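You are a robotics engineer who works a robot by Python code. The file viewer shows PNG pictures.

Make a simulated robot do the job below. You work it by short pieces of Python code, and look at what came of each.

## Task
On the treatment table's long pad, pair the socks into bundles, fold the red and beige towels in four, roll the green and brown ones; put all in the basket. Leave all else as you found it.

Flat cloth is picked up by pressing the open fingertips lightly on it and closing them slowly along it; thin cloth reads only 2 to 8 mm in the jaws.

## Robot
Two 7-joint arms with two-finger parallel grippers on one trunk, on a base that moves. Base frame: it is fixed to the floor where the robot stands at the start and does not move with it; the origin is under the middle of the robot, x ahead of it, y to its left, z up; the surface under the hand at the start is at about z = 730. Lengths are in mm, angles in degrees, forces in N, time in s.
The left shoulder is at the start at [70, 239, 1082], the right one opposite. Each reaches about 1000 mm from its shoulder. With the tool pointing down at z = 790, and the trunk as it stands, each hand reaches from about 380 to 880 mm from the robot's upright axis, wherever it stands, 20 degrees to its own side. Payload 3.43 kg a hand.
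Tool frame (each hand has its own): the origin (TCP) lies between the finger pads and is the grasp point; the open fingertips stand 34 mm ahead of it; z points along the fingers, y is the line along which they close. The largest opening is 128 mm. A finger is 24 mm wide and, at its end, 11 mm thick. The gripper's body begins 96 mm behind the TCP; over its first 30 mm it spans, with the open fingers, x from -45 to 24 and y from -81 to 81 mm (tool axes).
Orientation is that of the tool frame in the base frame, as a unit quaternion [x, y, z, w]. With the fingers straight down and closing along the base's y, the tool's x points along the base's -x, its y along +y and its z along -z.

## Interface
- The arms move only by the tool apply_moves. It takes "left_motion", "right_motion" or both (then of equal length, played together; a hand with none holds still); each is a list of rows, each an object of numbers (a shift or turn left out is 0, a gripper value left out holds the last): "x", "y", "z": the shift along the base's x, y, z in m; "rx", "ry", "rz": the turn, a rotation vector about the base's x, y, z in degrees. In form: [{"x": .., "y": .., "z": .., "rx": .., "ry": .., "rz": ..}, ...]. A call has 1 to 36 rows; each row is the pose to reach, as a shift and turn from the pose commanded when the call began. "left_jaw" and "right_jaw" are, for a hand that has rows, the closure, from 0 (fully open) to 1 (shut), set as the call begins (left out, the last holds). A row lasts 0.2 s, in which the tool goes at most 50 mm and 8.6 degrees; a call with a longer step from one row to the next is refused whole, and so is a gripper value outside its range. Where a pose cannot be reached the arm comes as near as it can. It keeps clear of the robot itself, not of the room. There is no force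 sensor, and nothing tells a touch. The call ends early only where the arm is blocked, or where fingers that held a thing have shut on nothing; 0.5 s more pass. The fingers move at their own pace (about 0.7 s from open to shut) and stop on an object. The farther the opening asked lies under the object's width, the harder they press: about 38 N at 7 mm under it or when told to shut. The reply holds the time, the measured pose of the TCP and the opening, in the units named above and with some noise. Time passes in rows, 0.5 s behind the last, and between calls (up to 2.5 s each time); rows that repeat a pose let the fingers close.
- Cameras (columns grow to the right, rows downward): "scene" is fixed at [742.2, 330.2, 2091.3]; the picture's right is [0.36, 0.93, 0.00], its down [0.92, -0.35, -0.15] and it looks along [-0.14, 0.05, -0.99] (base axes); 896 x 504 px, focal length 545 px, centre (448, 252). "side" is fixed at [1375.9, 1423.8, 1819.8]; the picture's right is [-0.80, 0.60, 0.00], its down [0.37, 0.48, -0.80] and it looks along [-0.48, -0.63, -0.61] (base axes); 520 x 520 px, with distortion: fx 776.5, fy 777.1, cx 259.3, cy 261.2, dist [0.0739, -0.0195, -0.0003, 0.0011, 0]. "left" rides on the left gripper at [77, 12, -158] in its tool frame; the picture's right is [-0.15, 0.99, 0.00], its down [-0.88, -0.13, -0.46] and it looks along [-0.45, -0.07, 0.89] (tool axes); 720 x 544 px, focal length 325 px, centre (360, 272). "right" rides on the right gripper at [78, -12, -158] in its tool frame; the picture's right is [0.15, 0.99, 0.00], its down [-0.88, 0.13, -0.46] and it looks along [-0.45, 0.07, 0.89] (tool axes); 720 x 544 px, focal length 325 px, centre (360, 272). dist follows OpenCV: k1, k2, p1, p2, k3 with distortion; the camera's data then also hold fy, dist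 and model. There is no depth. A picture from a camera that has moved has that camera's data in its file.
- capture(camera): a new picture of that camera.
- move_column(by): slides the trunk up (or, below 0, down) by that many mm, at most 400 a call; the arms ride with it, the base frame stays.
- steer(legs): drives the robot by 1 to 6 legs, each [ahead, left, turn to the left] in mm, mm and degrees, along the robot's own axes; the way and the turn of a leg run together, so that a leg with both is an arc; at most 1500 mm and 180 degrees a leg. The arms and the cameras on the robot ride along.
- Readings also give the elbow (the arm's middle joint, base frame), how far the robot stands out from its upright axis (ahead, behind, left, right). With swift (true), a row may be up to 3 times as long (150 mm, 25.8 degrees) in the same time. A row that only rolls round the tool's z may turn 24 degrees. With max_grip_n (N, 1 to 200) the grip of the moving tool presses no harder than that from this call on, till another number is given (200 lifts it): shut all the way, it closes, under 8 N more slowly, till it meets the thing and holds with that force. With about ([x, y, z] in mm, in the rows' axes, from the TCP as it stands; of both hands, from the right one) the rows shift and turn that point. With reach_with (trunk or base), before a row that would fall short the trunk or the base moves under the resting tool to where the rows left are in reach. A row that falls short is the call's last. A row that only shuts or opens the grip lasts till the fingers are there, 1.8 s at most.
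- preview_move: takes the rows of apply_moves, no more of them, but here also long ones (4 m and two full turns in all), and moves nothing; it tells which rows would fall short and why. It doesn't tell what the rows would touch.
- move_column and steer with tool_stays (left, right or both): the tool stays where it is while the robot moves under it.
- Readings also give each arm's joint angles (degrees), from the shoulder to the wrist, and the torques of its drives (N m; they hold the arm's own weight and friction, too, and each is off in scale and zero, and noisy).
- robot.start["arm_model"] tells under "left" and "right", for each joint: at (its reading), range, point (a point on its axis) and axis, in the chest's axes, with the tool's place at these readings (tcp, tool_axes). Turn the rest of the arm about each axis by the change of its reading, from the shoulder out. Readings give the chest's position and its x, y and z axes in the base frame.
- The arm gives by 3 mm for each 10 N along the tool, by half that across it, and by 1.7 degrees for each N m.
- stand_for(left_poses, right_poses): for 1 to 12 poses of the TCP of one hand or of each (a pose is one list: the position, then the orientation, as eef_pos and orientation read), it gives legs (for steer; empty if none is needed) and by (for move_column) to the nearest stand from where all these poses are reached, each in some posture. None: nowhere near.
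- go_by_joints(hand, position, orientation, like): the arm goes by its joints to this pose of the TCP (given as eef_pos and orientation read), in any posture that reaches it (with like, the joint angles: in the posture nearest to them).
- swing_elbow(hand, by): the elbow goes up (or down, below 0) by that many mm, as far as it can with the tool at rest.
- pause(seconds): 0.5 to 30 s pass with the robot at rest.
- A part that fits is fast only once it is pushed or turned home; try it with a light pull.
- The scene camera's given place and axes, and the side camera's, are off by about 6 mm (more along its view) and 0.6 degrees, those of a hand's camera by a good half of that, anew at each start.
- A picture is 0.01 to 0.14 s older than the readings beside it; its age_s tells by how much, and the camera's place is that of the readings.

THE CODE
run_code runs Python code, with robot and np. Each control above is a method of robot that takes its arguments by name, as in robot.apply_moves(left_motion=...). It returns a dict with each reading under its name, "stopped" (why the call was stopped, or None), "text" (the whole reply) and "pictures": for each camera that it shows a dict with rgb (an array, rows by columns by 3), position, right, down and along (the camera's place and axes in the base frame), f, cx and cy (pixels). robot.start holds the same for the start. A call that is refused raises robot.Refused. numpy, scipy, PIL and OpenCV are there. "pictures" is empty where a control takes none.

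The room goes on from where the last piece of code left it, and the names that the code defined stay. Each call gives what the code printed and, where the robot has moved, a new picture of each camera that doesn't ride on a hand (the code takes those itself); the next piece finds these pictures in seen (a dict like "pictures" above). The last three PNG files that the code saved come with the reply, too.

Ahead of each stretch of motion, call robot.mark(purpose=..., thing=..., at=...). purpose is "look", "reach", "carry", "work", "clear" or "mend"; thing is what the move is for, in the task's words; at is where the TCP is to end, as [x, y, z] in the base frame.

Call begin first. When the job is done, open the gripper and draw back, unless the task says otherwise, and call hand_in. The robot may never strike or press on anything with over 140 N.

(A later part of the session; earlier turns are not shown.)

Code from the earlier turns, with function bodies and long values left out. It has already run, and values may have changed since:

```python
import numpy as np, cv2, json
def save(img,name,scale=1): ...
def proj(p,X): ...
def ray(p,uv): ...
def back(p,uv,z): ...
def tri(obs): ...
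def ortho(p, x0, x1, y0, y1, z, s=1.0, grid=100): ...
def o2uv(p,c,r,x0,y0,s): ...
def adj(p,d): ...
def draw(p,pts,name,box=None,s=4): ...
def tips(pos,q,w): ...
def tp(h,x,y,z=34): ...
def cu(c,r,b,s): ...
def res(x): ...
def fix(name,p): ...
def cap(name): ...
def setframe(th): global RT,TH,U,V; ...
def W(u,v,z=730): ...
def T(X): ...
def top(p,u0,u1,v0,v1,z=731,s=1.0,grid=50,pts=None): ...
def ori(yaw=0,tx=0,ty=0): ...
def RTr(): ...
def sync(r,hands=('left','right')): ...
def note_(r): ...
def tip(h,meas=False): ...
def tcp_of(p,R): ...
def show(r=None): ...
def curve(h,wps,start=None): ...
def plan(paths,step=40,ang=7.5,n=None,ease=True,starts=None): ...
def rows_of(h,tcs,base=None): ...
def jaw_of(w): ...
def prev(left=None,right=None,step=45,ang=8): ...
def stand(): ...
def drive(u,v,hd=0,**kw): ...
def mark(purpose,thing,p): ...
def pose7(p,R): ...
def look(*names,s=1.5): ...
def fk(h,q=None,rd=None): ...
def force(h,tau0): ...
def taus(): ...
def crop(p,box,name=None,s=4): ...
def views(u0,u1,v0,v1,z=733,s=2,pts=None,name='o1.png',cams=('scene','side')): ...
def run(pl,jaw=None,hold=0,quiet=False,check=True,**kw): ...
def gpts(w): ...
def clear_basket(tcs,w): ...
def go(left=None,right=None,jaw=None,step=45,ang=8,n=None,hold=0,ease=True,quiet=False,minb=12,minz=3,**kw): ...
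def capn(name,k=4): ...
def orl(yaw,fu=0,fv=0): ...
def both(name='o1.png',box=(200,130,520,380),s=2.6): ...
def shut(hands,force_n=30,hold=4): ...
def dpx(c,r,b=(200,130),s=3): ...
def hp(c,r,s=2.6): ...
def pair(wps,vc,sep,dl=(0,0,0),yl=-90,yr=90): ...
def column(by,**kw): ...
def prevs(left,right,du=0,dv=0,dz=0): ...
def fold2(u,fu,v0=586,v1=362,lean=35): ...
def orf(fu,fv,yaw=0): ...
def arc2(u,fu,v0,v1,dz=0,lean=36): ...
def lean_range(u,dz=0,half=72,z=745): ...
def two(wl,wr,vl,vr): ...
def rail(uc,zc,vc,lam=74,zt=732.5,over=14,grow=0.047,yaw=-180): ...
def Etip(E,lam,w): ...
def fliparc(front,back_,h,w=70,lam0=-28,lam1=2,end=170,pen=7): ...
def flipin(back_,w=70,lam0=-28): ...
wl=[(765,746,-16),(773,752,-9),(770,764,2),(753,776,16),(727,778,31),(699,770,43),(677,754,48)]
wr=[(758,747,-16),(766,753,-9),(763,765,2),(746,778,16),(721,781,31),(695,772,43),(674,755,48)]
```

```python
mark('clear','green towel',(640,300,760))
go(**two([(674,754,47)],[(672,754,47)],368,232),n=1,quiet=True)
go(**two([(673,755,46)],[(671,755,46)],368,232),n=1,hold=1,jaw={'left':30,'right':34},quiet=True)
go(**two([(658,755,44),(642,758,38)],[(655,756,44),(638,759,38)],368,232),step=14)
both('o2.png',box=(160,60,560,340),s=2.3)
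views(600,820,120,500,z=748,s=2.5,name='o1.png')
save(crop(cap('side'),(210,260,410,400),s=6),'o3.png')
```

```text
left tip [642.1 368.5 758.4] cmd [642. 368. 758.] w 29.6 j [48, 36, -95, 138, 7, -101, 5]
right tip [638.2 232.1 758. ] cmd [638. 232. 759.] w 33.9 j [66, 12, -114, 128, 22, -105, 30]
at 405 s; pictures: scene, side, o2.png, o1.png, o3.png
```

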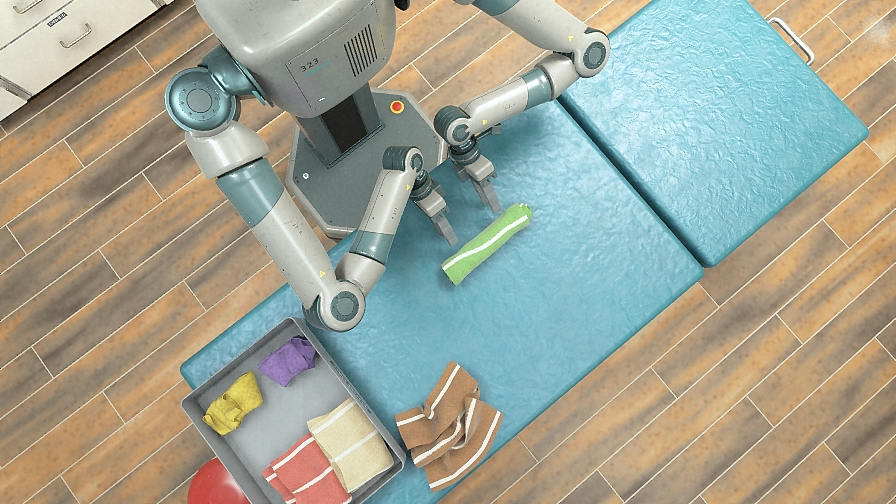

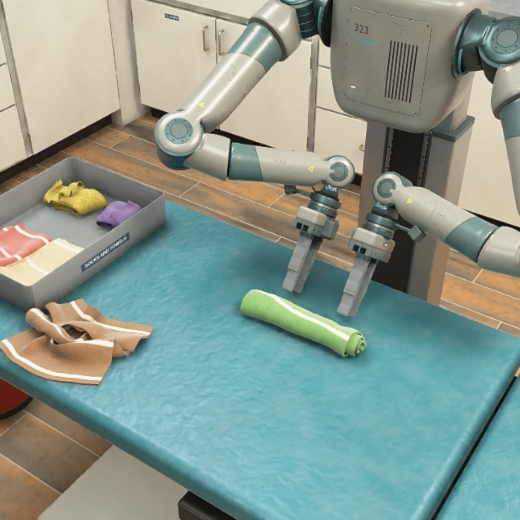

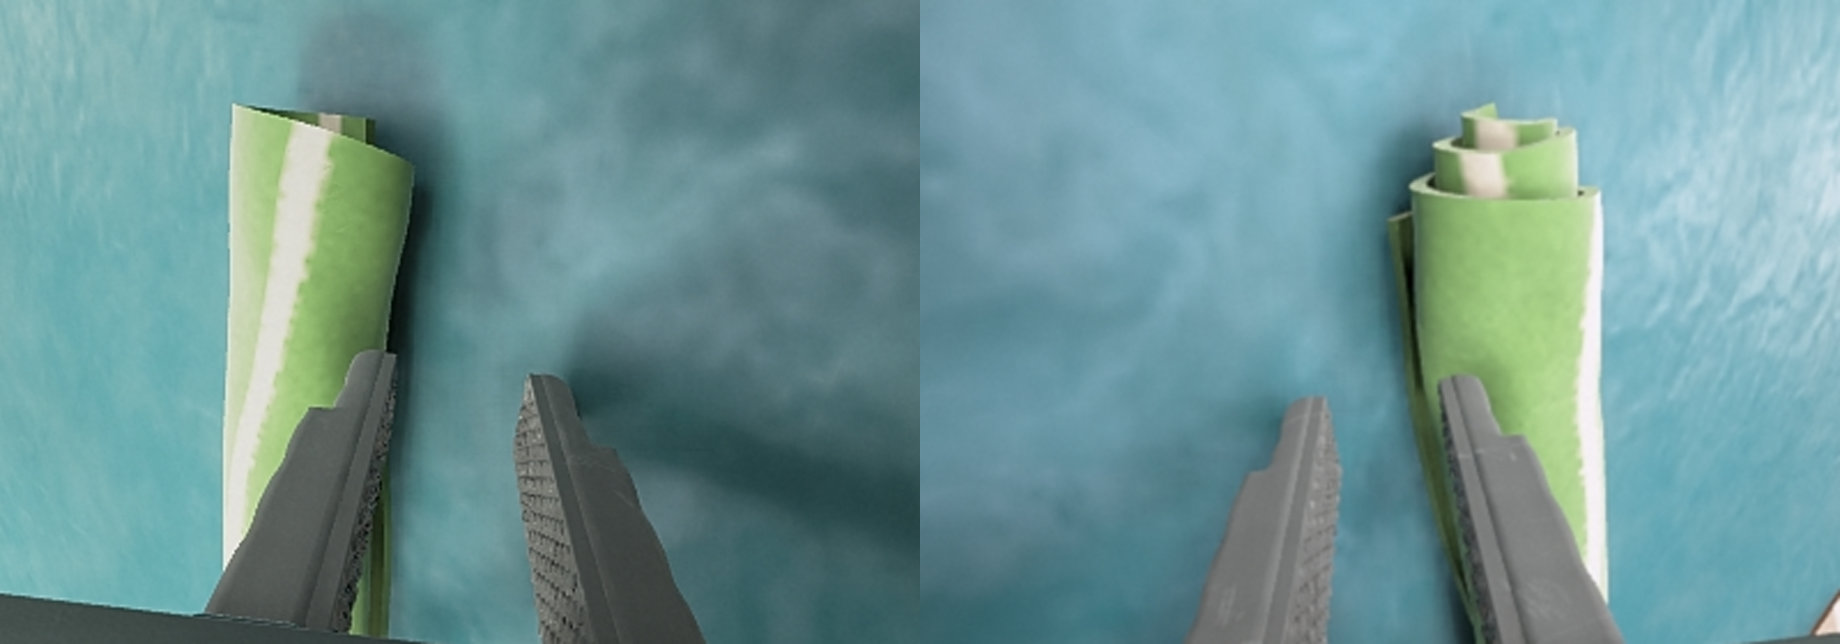

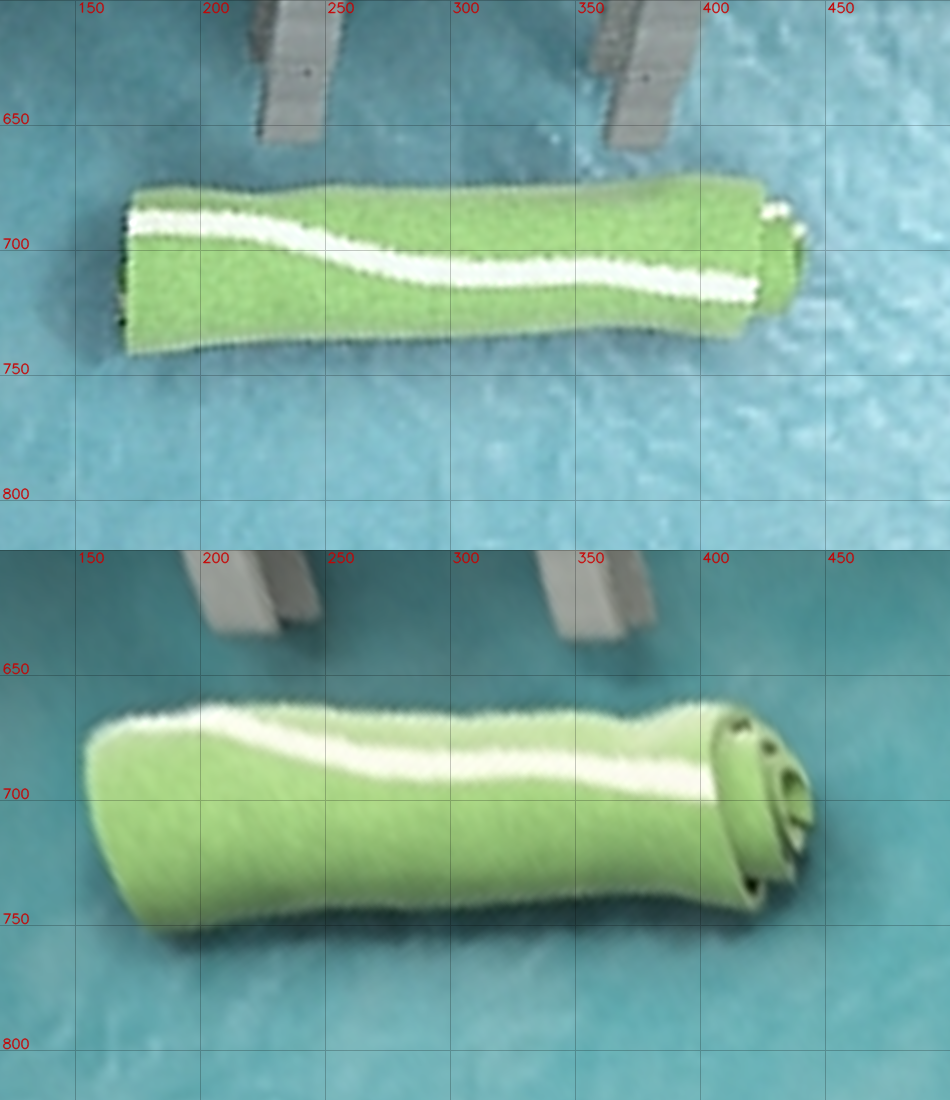

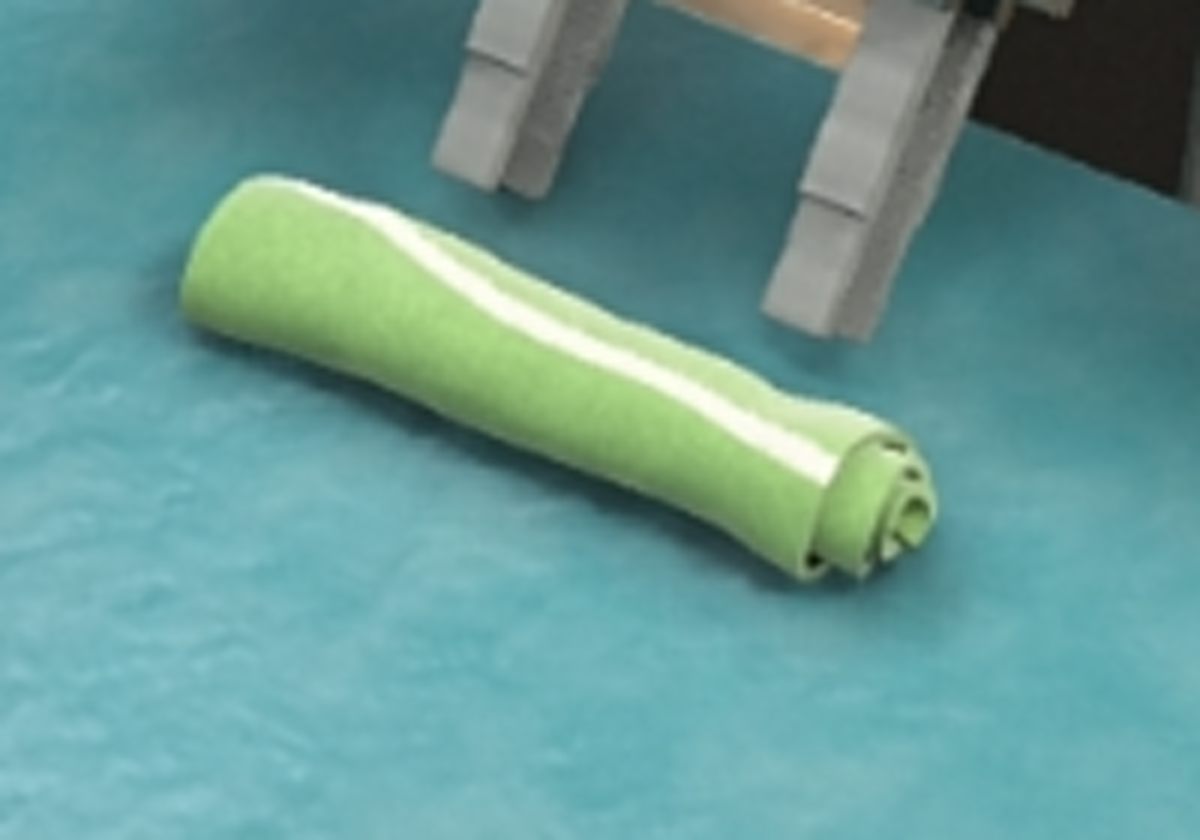

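```python
import inspect
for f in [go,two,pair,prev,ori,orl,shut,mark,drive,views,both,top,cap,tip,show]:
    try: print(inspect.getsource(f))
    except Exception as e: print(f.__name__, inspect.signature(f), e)
show()
views(450,1130,-520,560,s=1.4,name='all')
```

```text
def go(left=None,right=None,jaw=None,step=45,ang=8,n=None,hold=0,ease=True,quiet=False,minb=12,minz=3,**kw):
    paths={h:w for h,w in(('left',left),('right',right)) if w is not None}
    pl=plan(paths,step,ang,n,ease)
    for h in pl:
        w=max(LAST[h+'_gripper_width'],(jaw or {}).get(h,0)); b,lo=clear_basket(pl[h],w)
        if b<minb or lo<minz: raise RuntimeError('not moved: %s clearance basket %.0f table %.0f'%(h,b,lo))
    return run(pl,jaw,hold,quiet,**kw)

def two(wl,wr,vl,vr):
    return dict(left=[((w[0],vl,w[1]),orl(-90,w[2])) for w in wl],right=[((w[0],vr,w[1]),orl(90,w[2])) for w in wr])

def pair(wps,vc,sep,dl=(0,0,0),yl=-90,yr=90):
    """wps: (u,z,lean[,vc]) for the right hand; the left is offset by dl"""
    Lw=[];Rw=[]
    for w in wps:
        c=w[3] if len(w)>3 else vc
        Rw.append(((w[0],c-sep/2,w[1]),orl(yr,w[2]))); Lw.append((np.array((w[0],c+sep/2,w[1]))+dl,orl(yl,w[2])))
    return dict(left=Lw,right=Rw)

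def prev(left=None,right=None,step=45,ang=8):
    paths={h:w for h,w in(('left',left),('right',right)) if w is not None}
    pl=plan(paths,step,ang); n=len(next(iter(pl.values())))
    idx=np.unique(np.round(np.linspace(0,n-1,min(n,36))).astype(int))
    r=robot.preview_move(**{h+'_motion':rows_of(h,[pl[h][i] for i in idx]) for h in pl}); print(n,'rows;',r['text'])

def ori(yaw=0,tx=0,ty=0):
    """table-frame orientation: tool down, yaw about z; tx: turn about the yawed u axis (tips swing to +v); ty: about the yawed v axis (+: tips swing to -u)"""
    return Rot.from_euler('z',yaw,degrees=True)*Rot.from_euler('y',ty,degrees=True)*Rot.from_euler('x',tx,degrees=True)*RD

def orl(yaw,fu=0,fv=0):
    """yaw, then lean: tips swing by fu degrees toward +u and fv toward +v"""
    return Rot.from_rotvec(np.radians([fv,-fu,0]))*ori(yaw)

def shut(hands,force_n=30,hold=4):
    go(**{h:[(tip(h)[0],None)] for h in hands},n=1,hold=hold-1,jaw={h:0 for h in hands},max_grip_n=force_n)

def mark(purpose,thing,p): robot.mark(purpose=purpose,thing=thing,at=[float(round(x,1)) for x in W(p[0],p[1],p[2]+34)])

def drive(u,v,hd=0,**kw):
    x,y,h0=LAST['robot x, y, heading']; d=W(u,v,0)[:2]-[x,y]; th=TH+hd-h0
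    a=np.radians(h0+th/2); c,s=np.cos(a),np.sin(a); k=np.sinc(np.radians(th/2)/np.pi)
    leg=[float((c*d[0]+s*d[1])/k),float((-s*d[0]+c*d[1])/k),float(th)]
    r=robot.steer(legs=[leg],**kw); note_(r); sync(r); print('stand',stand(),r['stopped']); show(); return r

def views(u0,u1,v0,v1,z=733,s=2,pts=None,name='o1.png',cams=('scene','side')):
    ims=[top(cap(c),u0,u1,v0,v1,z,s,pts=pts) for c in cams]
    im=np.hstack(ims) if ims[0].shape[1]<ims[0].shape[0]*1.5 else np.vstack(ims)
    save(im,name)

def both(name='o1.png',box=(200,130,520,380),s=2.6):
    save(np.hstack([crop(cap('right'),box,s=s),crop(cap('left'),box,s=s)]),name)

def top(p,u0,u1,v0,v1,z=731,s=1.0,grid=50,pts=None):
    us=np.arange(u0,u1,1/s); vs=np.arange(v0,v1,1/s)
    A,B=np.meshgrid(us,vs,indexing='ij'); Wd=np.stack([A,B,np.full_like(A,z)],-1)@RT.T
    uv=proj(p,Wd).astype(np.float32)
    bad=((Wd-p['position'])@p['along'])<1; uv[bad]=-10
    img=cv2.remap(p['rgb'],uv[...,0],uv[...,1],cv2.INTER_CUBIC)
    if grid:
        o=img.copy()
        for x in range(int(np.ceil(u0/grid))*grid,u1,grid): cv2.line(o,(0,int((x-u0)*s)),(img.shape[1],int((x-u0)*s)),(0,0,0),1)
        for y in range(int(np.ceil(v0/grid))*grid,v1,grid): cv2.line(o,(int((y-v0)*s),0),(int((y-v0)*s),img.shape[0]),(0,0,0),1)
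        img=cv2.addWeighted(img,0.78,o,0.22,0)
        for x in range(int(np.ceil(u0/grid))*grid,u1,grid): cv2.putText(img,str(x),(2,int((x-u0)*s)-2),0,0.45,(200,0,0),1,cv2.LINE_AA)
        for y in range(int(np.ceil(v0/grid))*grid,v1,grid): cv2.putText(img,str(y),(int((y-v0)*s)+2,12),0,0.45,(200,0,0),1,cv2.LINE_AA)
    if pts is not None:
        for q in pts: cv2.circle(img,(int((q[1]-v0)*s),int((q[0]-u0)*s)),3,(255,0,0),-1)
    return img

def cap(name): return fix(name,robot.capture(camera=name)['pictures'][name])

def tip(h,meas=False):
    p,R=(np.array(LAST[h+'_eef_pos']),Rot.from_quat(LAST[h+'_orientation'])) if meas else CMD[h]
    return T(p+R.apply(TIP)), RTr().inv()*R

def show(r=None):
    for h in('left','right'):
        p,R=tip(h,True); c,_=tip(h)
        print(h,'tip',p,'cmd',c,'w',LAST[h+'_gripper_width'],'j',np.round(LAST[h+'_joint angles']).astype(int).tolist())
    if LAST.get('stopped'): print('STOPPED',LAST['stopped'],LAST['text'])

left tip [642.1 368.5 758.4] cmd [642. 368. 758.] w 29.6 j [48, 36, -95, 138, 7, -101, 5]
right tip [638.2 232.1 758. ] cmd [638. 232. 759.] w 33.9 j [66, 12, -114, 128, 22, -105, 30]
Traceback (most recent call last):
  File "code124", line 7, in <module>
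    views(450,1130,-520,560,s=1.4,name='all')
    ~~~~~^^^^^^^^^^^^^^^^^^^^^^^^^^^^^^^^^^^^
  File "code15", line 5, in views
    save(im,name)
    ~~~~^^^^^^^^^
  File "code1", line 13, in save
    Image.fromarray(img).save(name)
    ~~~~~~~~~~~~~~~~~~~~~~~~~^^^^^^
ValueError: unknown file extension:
at 405 s; pictures: none, as the robot has not moved
```

```python
views(450,1130,-520,560,s=1.3,name='all.png')
both('b.png',box=(0,0,720,544),s=1.3)
```

```text
at 405 s; pictures: all.png, b.png
```

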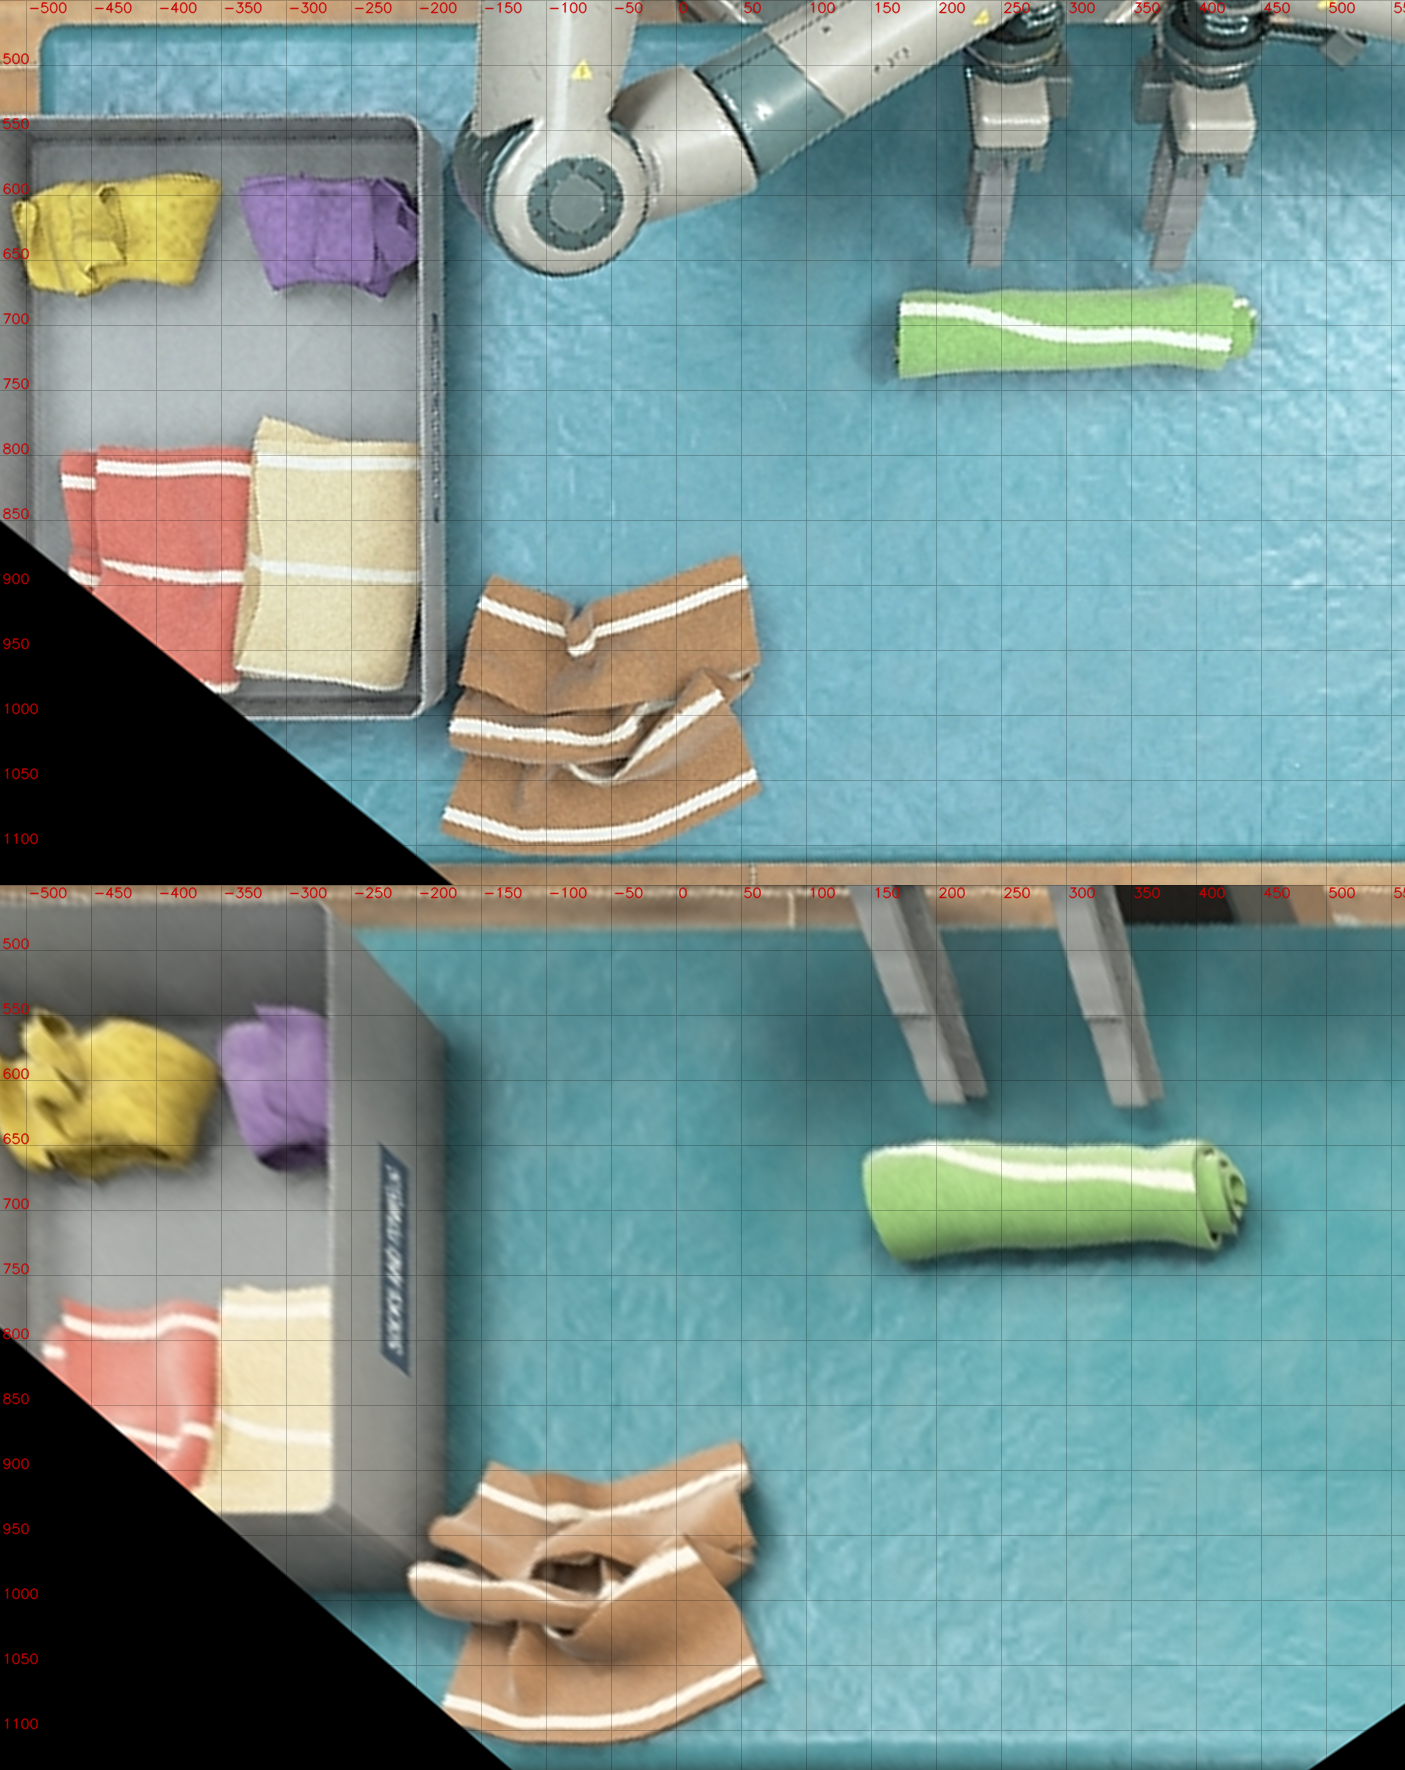

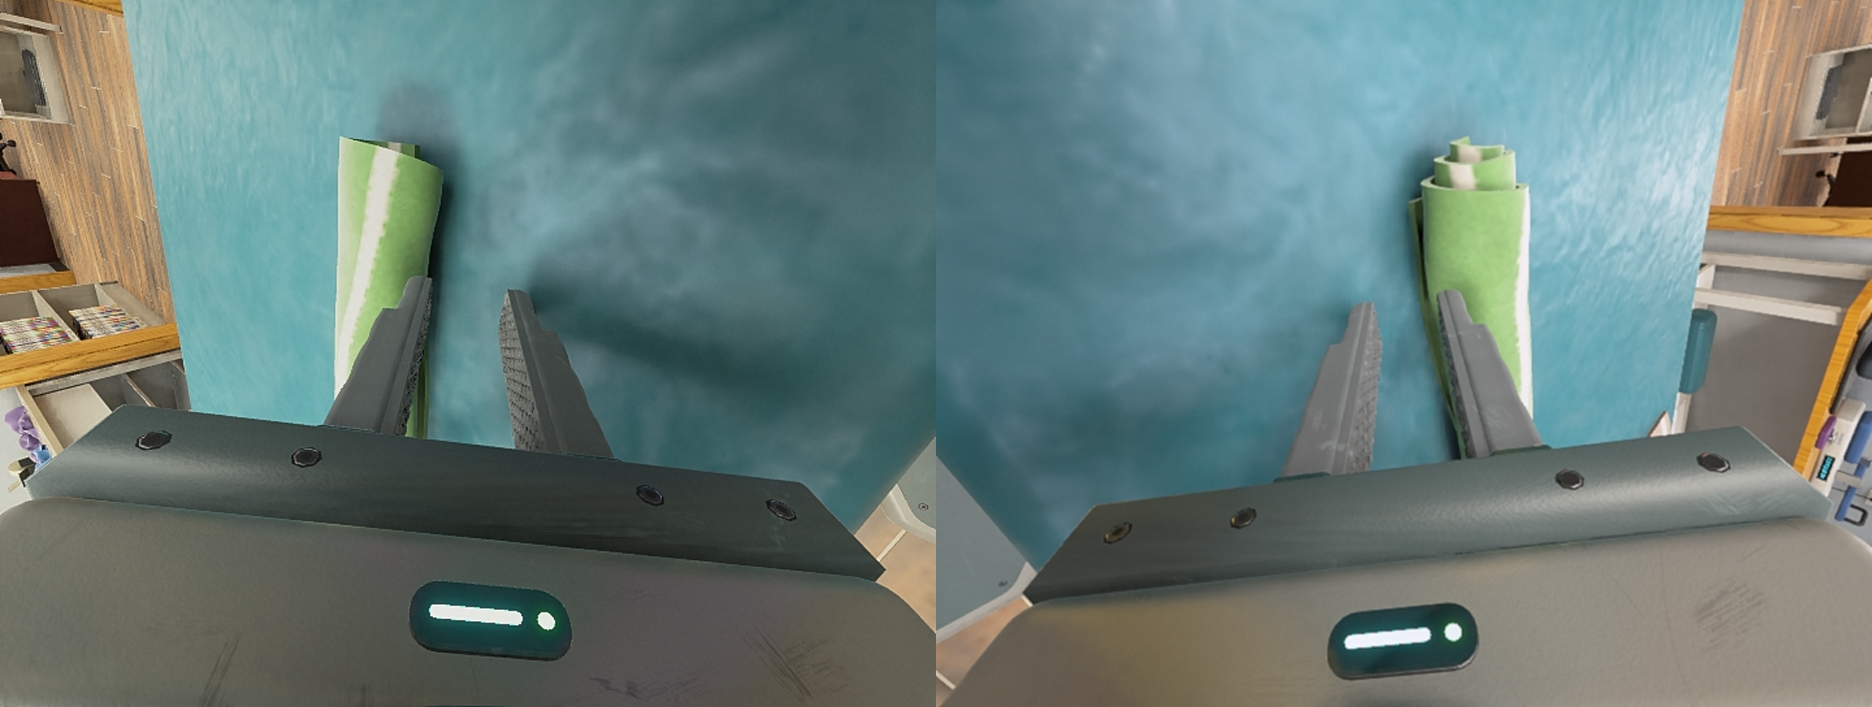

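```python
mark('reach','green towel roll',(703,302,735))
go(left=[((640,385,800),orl(-90,32)),((690,500,900),orl(-90,12))],
   right=[((640,236,785),orl(90,32)),((682,282,806),orl(90,12))],step=40)
go(right=[((699,298,802),orl(90,3)),((702,302,782),orl(90,1))],jaw={'right':82},step=20)
p=cap('right'); save(crop(p,(120,40,600,400),s=2.5),'r.png')
views(600,800,130,480,z=750,s=2.5,name='o1.png')
```

```text
left tip [689.8 500.4 900.7] cmd [690. 500. 900.] w 29.6 j [69, 55, -72, 130, 70, -94, -19]
right tip [681.7 282.5 805.2] cmd [682. 282. 806.] w 33.9 j [73, 12, -94, 111, 60, -92, 10]
left tip [689.9 500.6 900.4] cmd [690. 500. 900.] w 29.6 j [69, 55, -72, 130, 70, -95, -18]
right tip [702.2 302.  782.1] cmd [702. 302. 782.] w 81.5 j [72, 9, -92, 96, 70, -88, -2]
at 409 s; pictures: scene, side, r.png, o1.png
```

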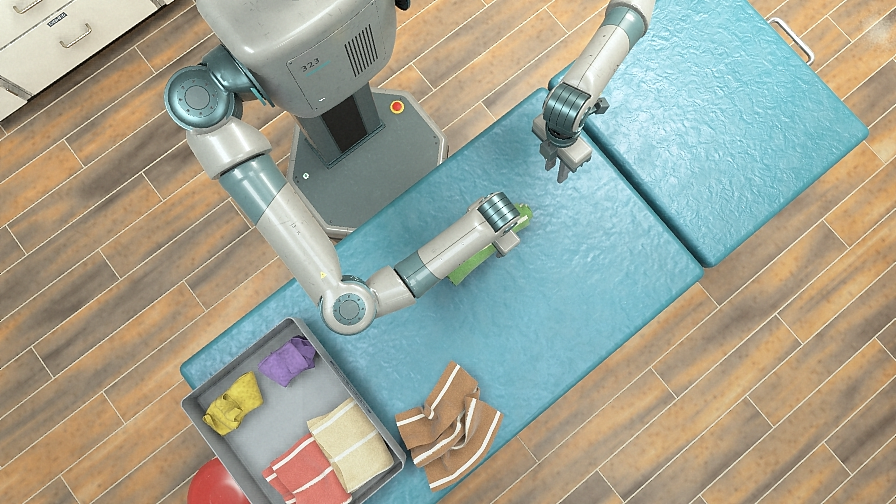

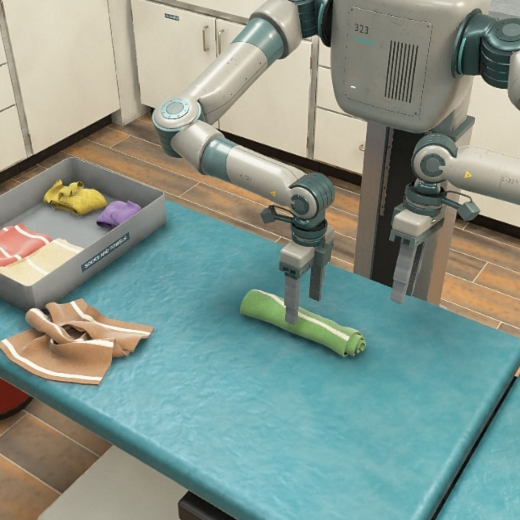

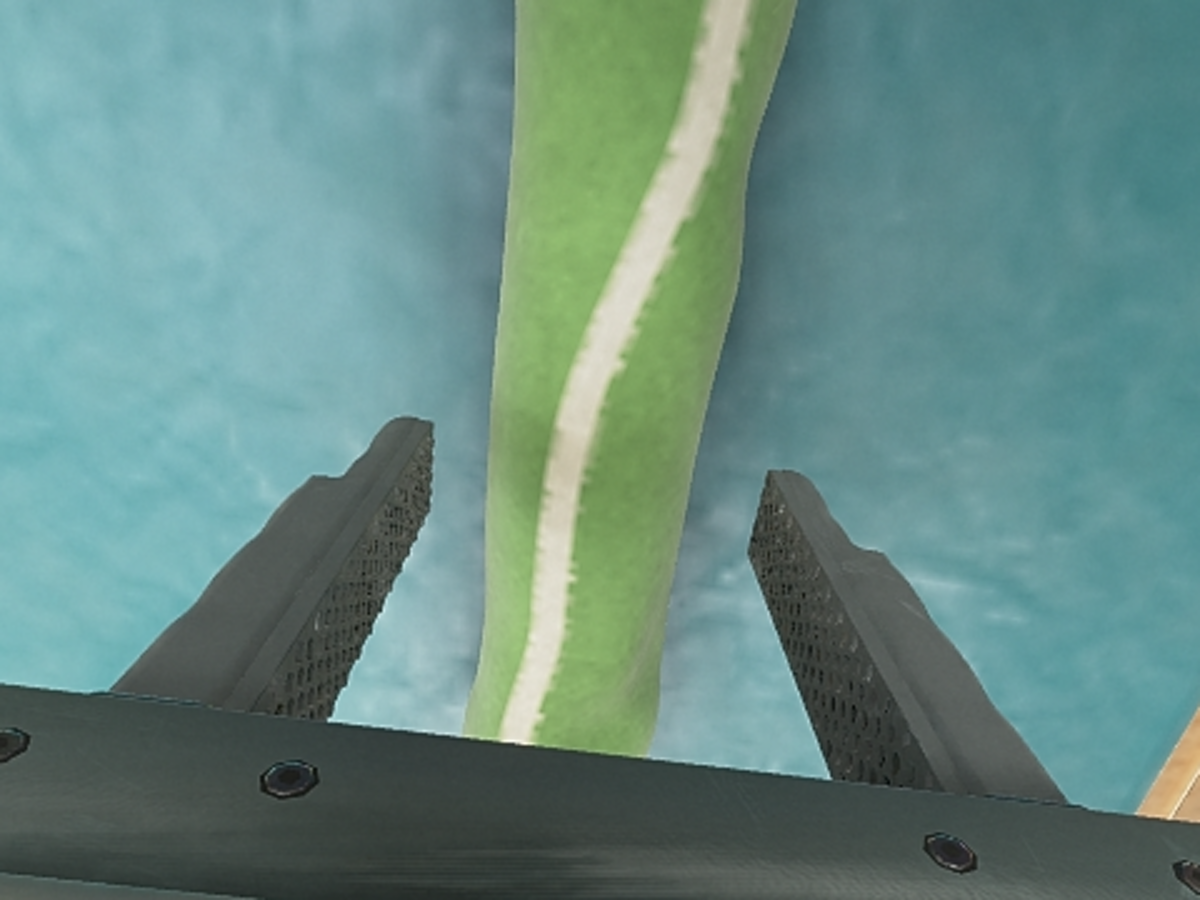

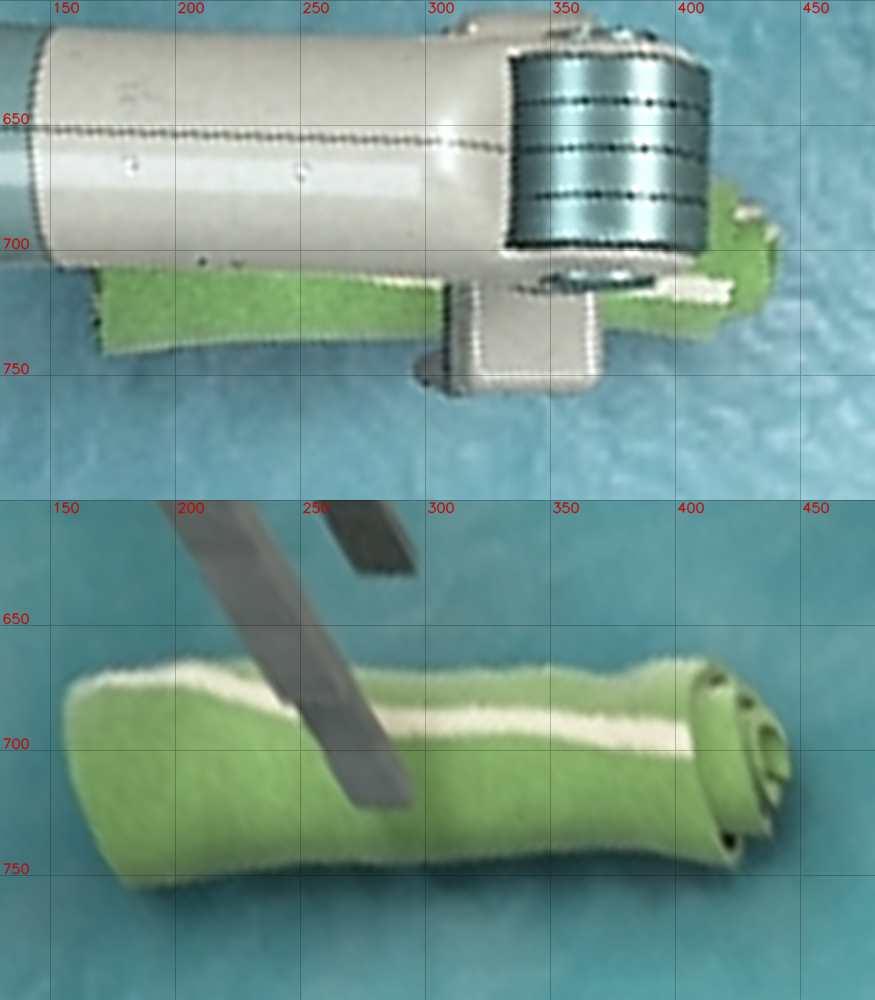

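```python
go(right=[((703,302,733),orl(90,1))],step=22)
go(right=[((703,302,733),None)],n=1,hold=4,jaw={'right':24},max_grip_n=6)
p=cap('right'); save(np.hstack([crop(p,(160,0,560,400),s=2.2),crop(cap('left'),(160,0,560,400),s=2.2)]),'r.png')
save(crop(cap('side'),(220,250,400,390),s=6),'s.png')
```

```text
left tip [690.  500.7 900.5] cmd [690. 500. 900.] w 29.6 j [69, 55, -72, 130, 70, -95, -18]
right tip [702.7 302.  732.8] cmd [703. 302. 733.] w 81.5 j [68, 8, -94, 93, 67, -84, -4]
left tip [689.9 500.7 900.5] cmd [690. 500. 900.] w 29.6 j [69, 55, -72, 130, 70, -95, -18]
right tip [703.1 301.8 732.7] cmd [703. 302. 733.] w 32.8 j [68, 8, -94, 92, 67, -84, -4]
at 415 s; pictures: scene, side, r.png, s.png
```

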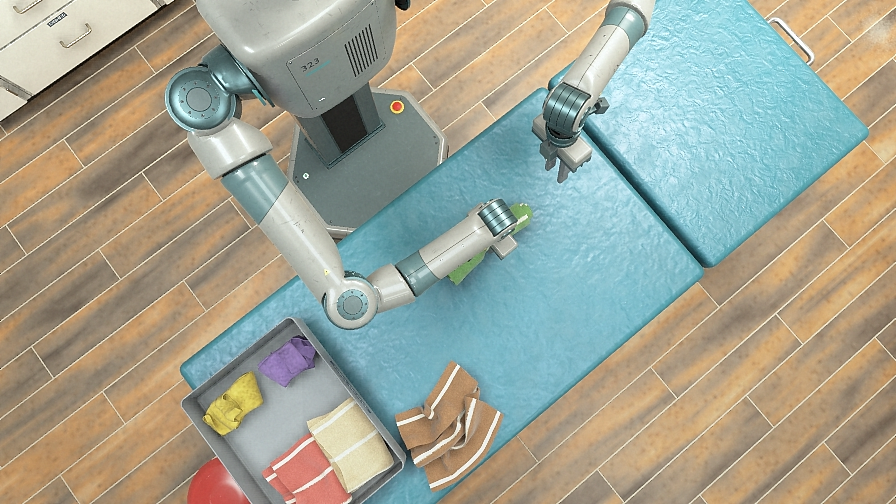

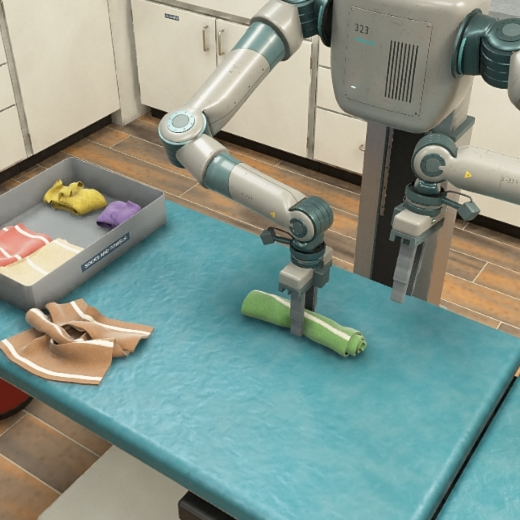

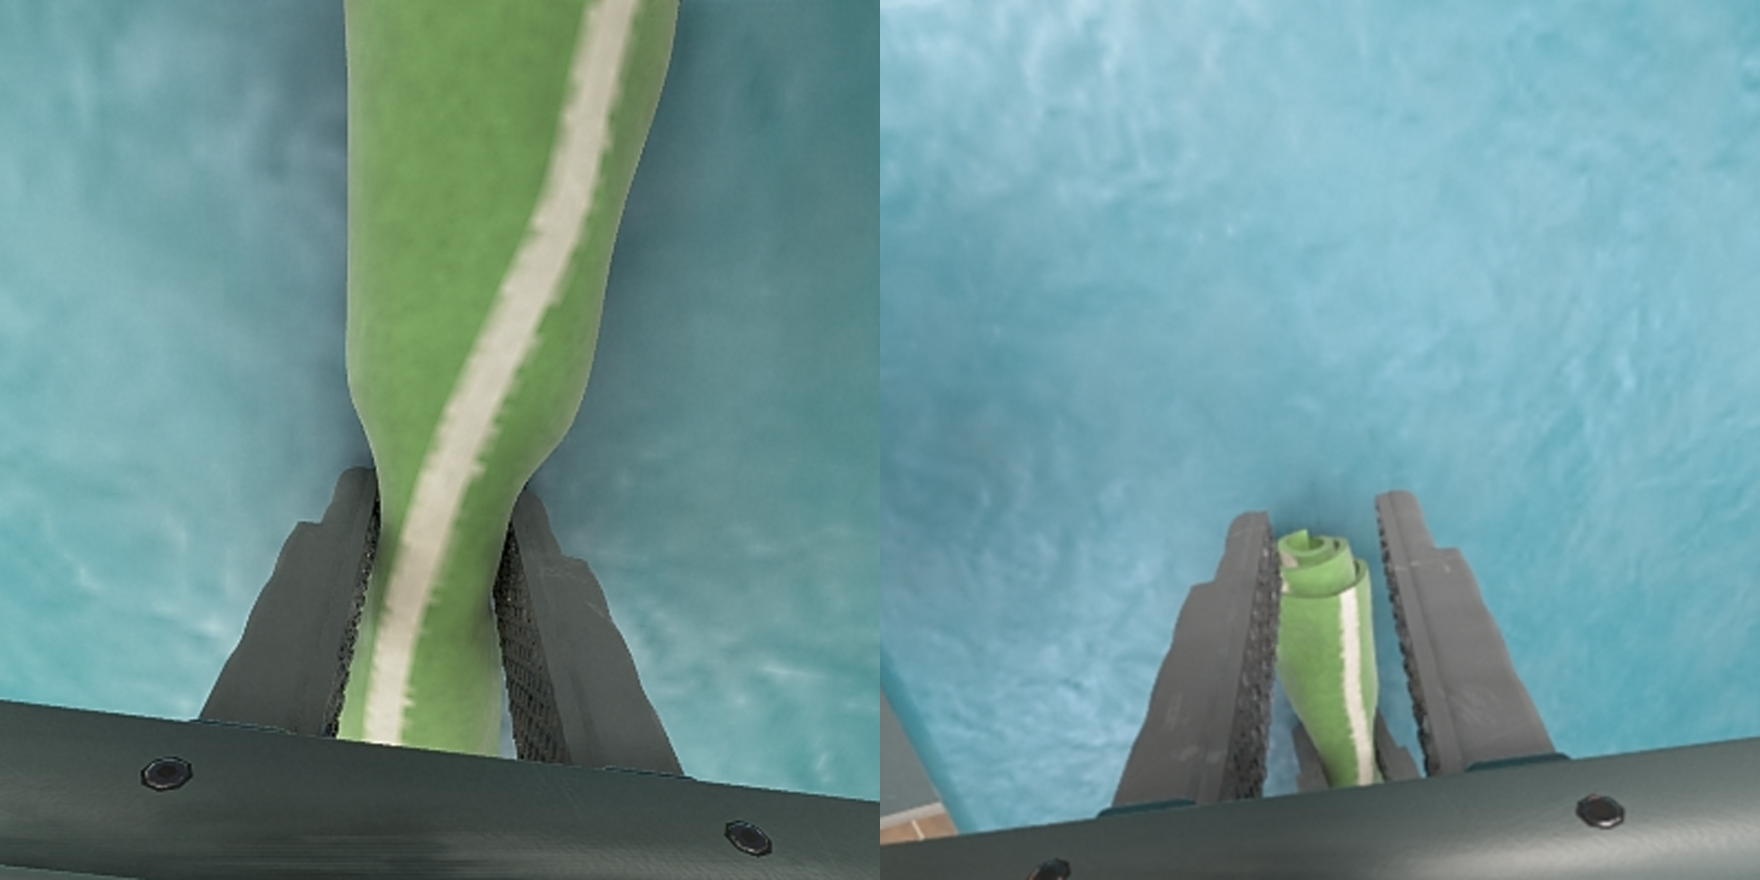

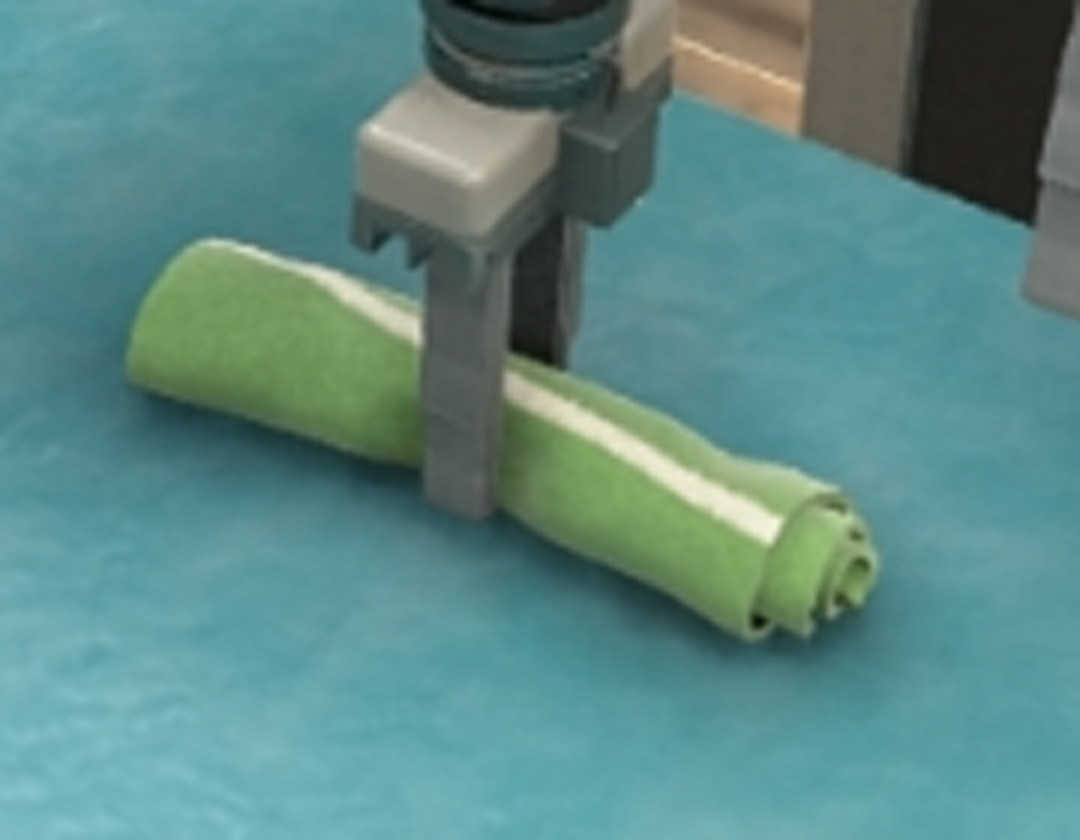

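```python
mark('carry','green towel roll',(760,-337,738))
go(right=[((703,300,770),orl(90,1)),((712,250,850),orl(90,1)),((730,120,895),orl(90,1))],step=32)
save(crop(cap('right'),(160,0,560,400),s=2.2),'r.png')
p=cap('side'); c=proj(p,W(730,120,910)).astype(int); save(crop(p,(c[0]-100,c[1]-70,c[0]+100,c[1]+70),s=6),'s.png')
save(crop(cap('left'),(100,100,620,544),s=2),'l.png')
```

```text
left tip [689.9 500.2 900.6] cmd [690. 500. 900.] w 29.6 j [69, 55, -72, 130, 70, -94, -19]
right tip [730.  119.6 894.5] cmd [730. 120. 895.] w 29.6 j [81, 32, -85, 111, 81, -93, -12]
at 419 s; pictures: scene, side, r.png, s.png, l.png
```

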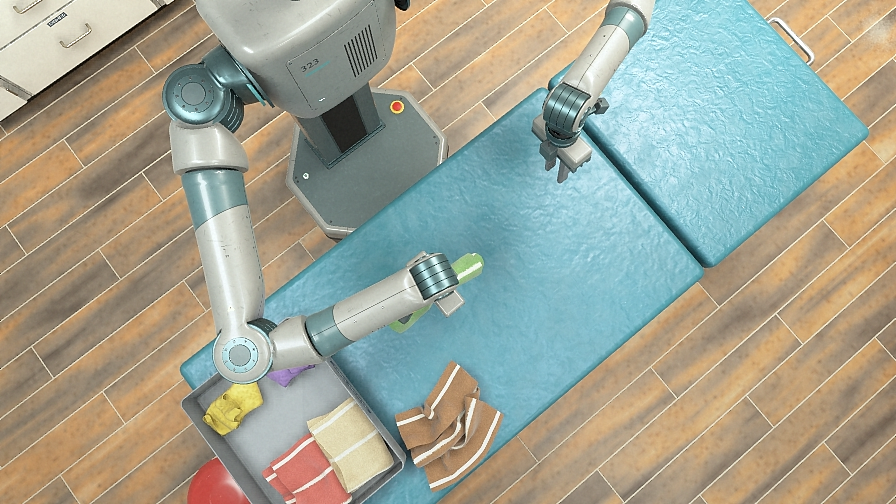

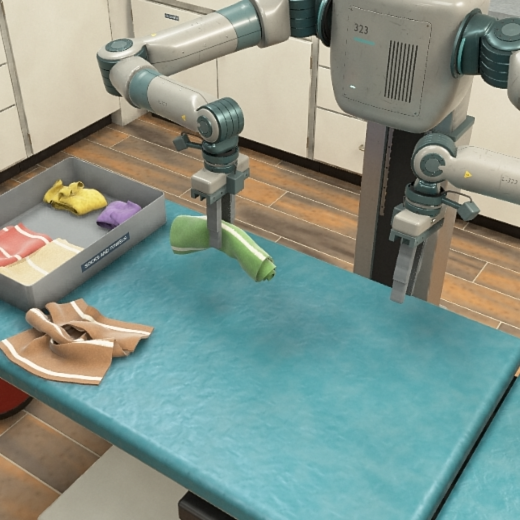

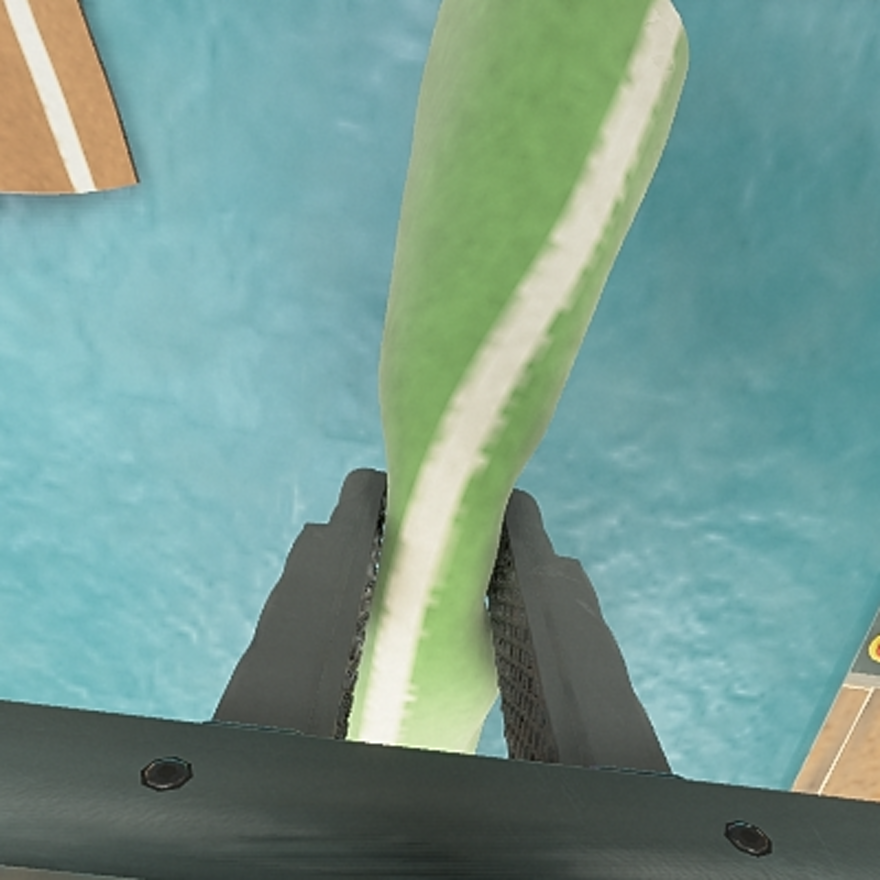

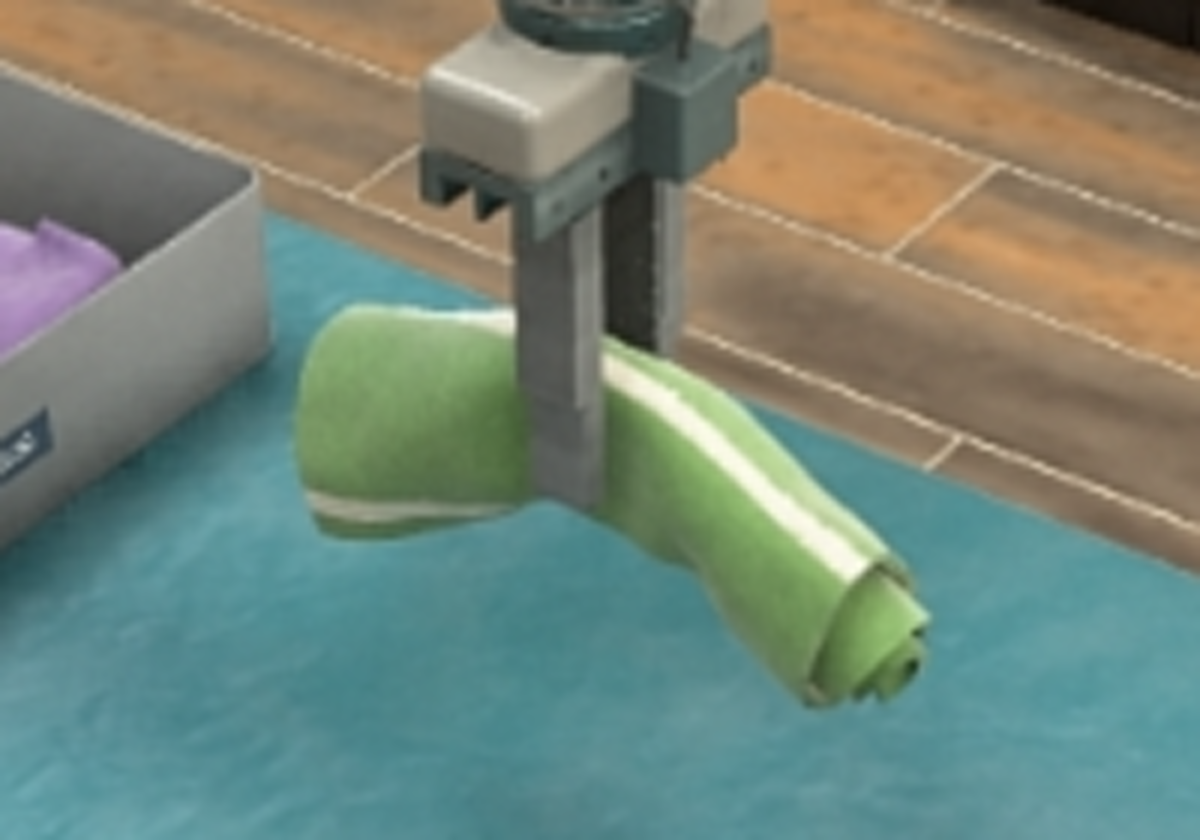

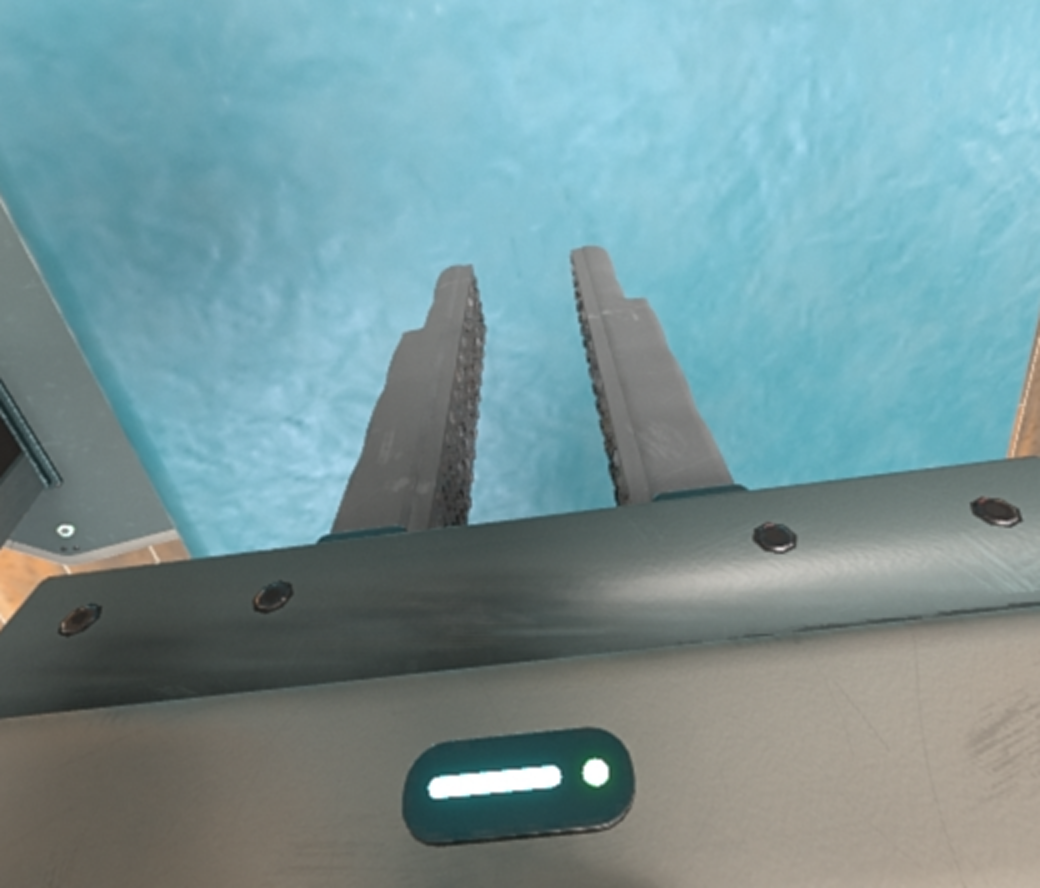

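```python
go(right=[((735,-60,922),orl(90,2)),((732,-290,918),orl(90,4)),((728,-337,880),orl(90,5)),((726,-337,835),orl(90,5))],step=42)
save(crop(cap('right'),(60,0,660,400),s=2),'r.png')
p=cap('side'); save(crop(p,(0,130,200,300),s=6),'s.png')
save(top(cap('scene'),530,1020,-540,-130,z=800,s=2),'t.png')
```

```text
left tip [689.9 499.  900.9] cmd [690. 500. 900.] w 29.6 j [69, 55, -72, 130, 70, -94, -19]
right tip [ 725.5 -337.6  834.4] cmd [ 726. -337.  835.] w 29.6 j [70, 76, -82, 94, 83, -75, -72]
at 423 s; pictures: scene, side, r.png, s.png, t.png
```

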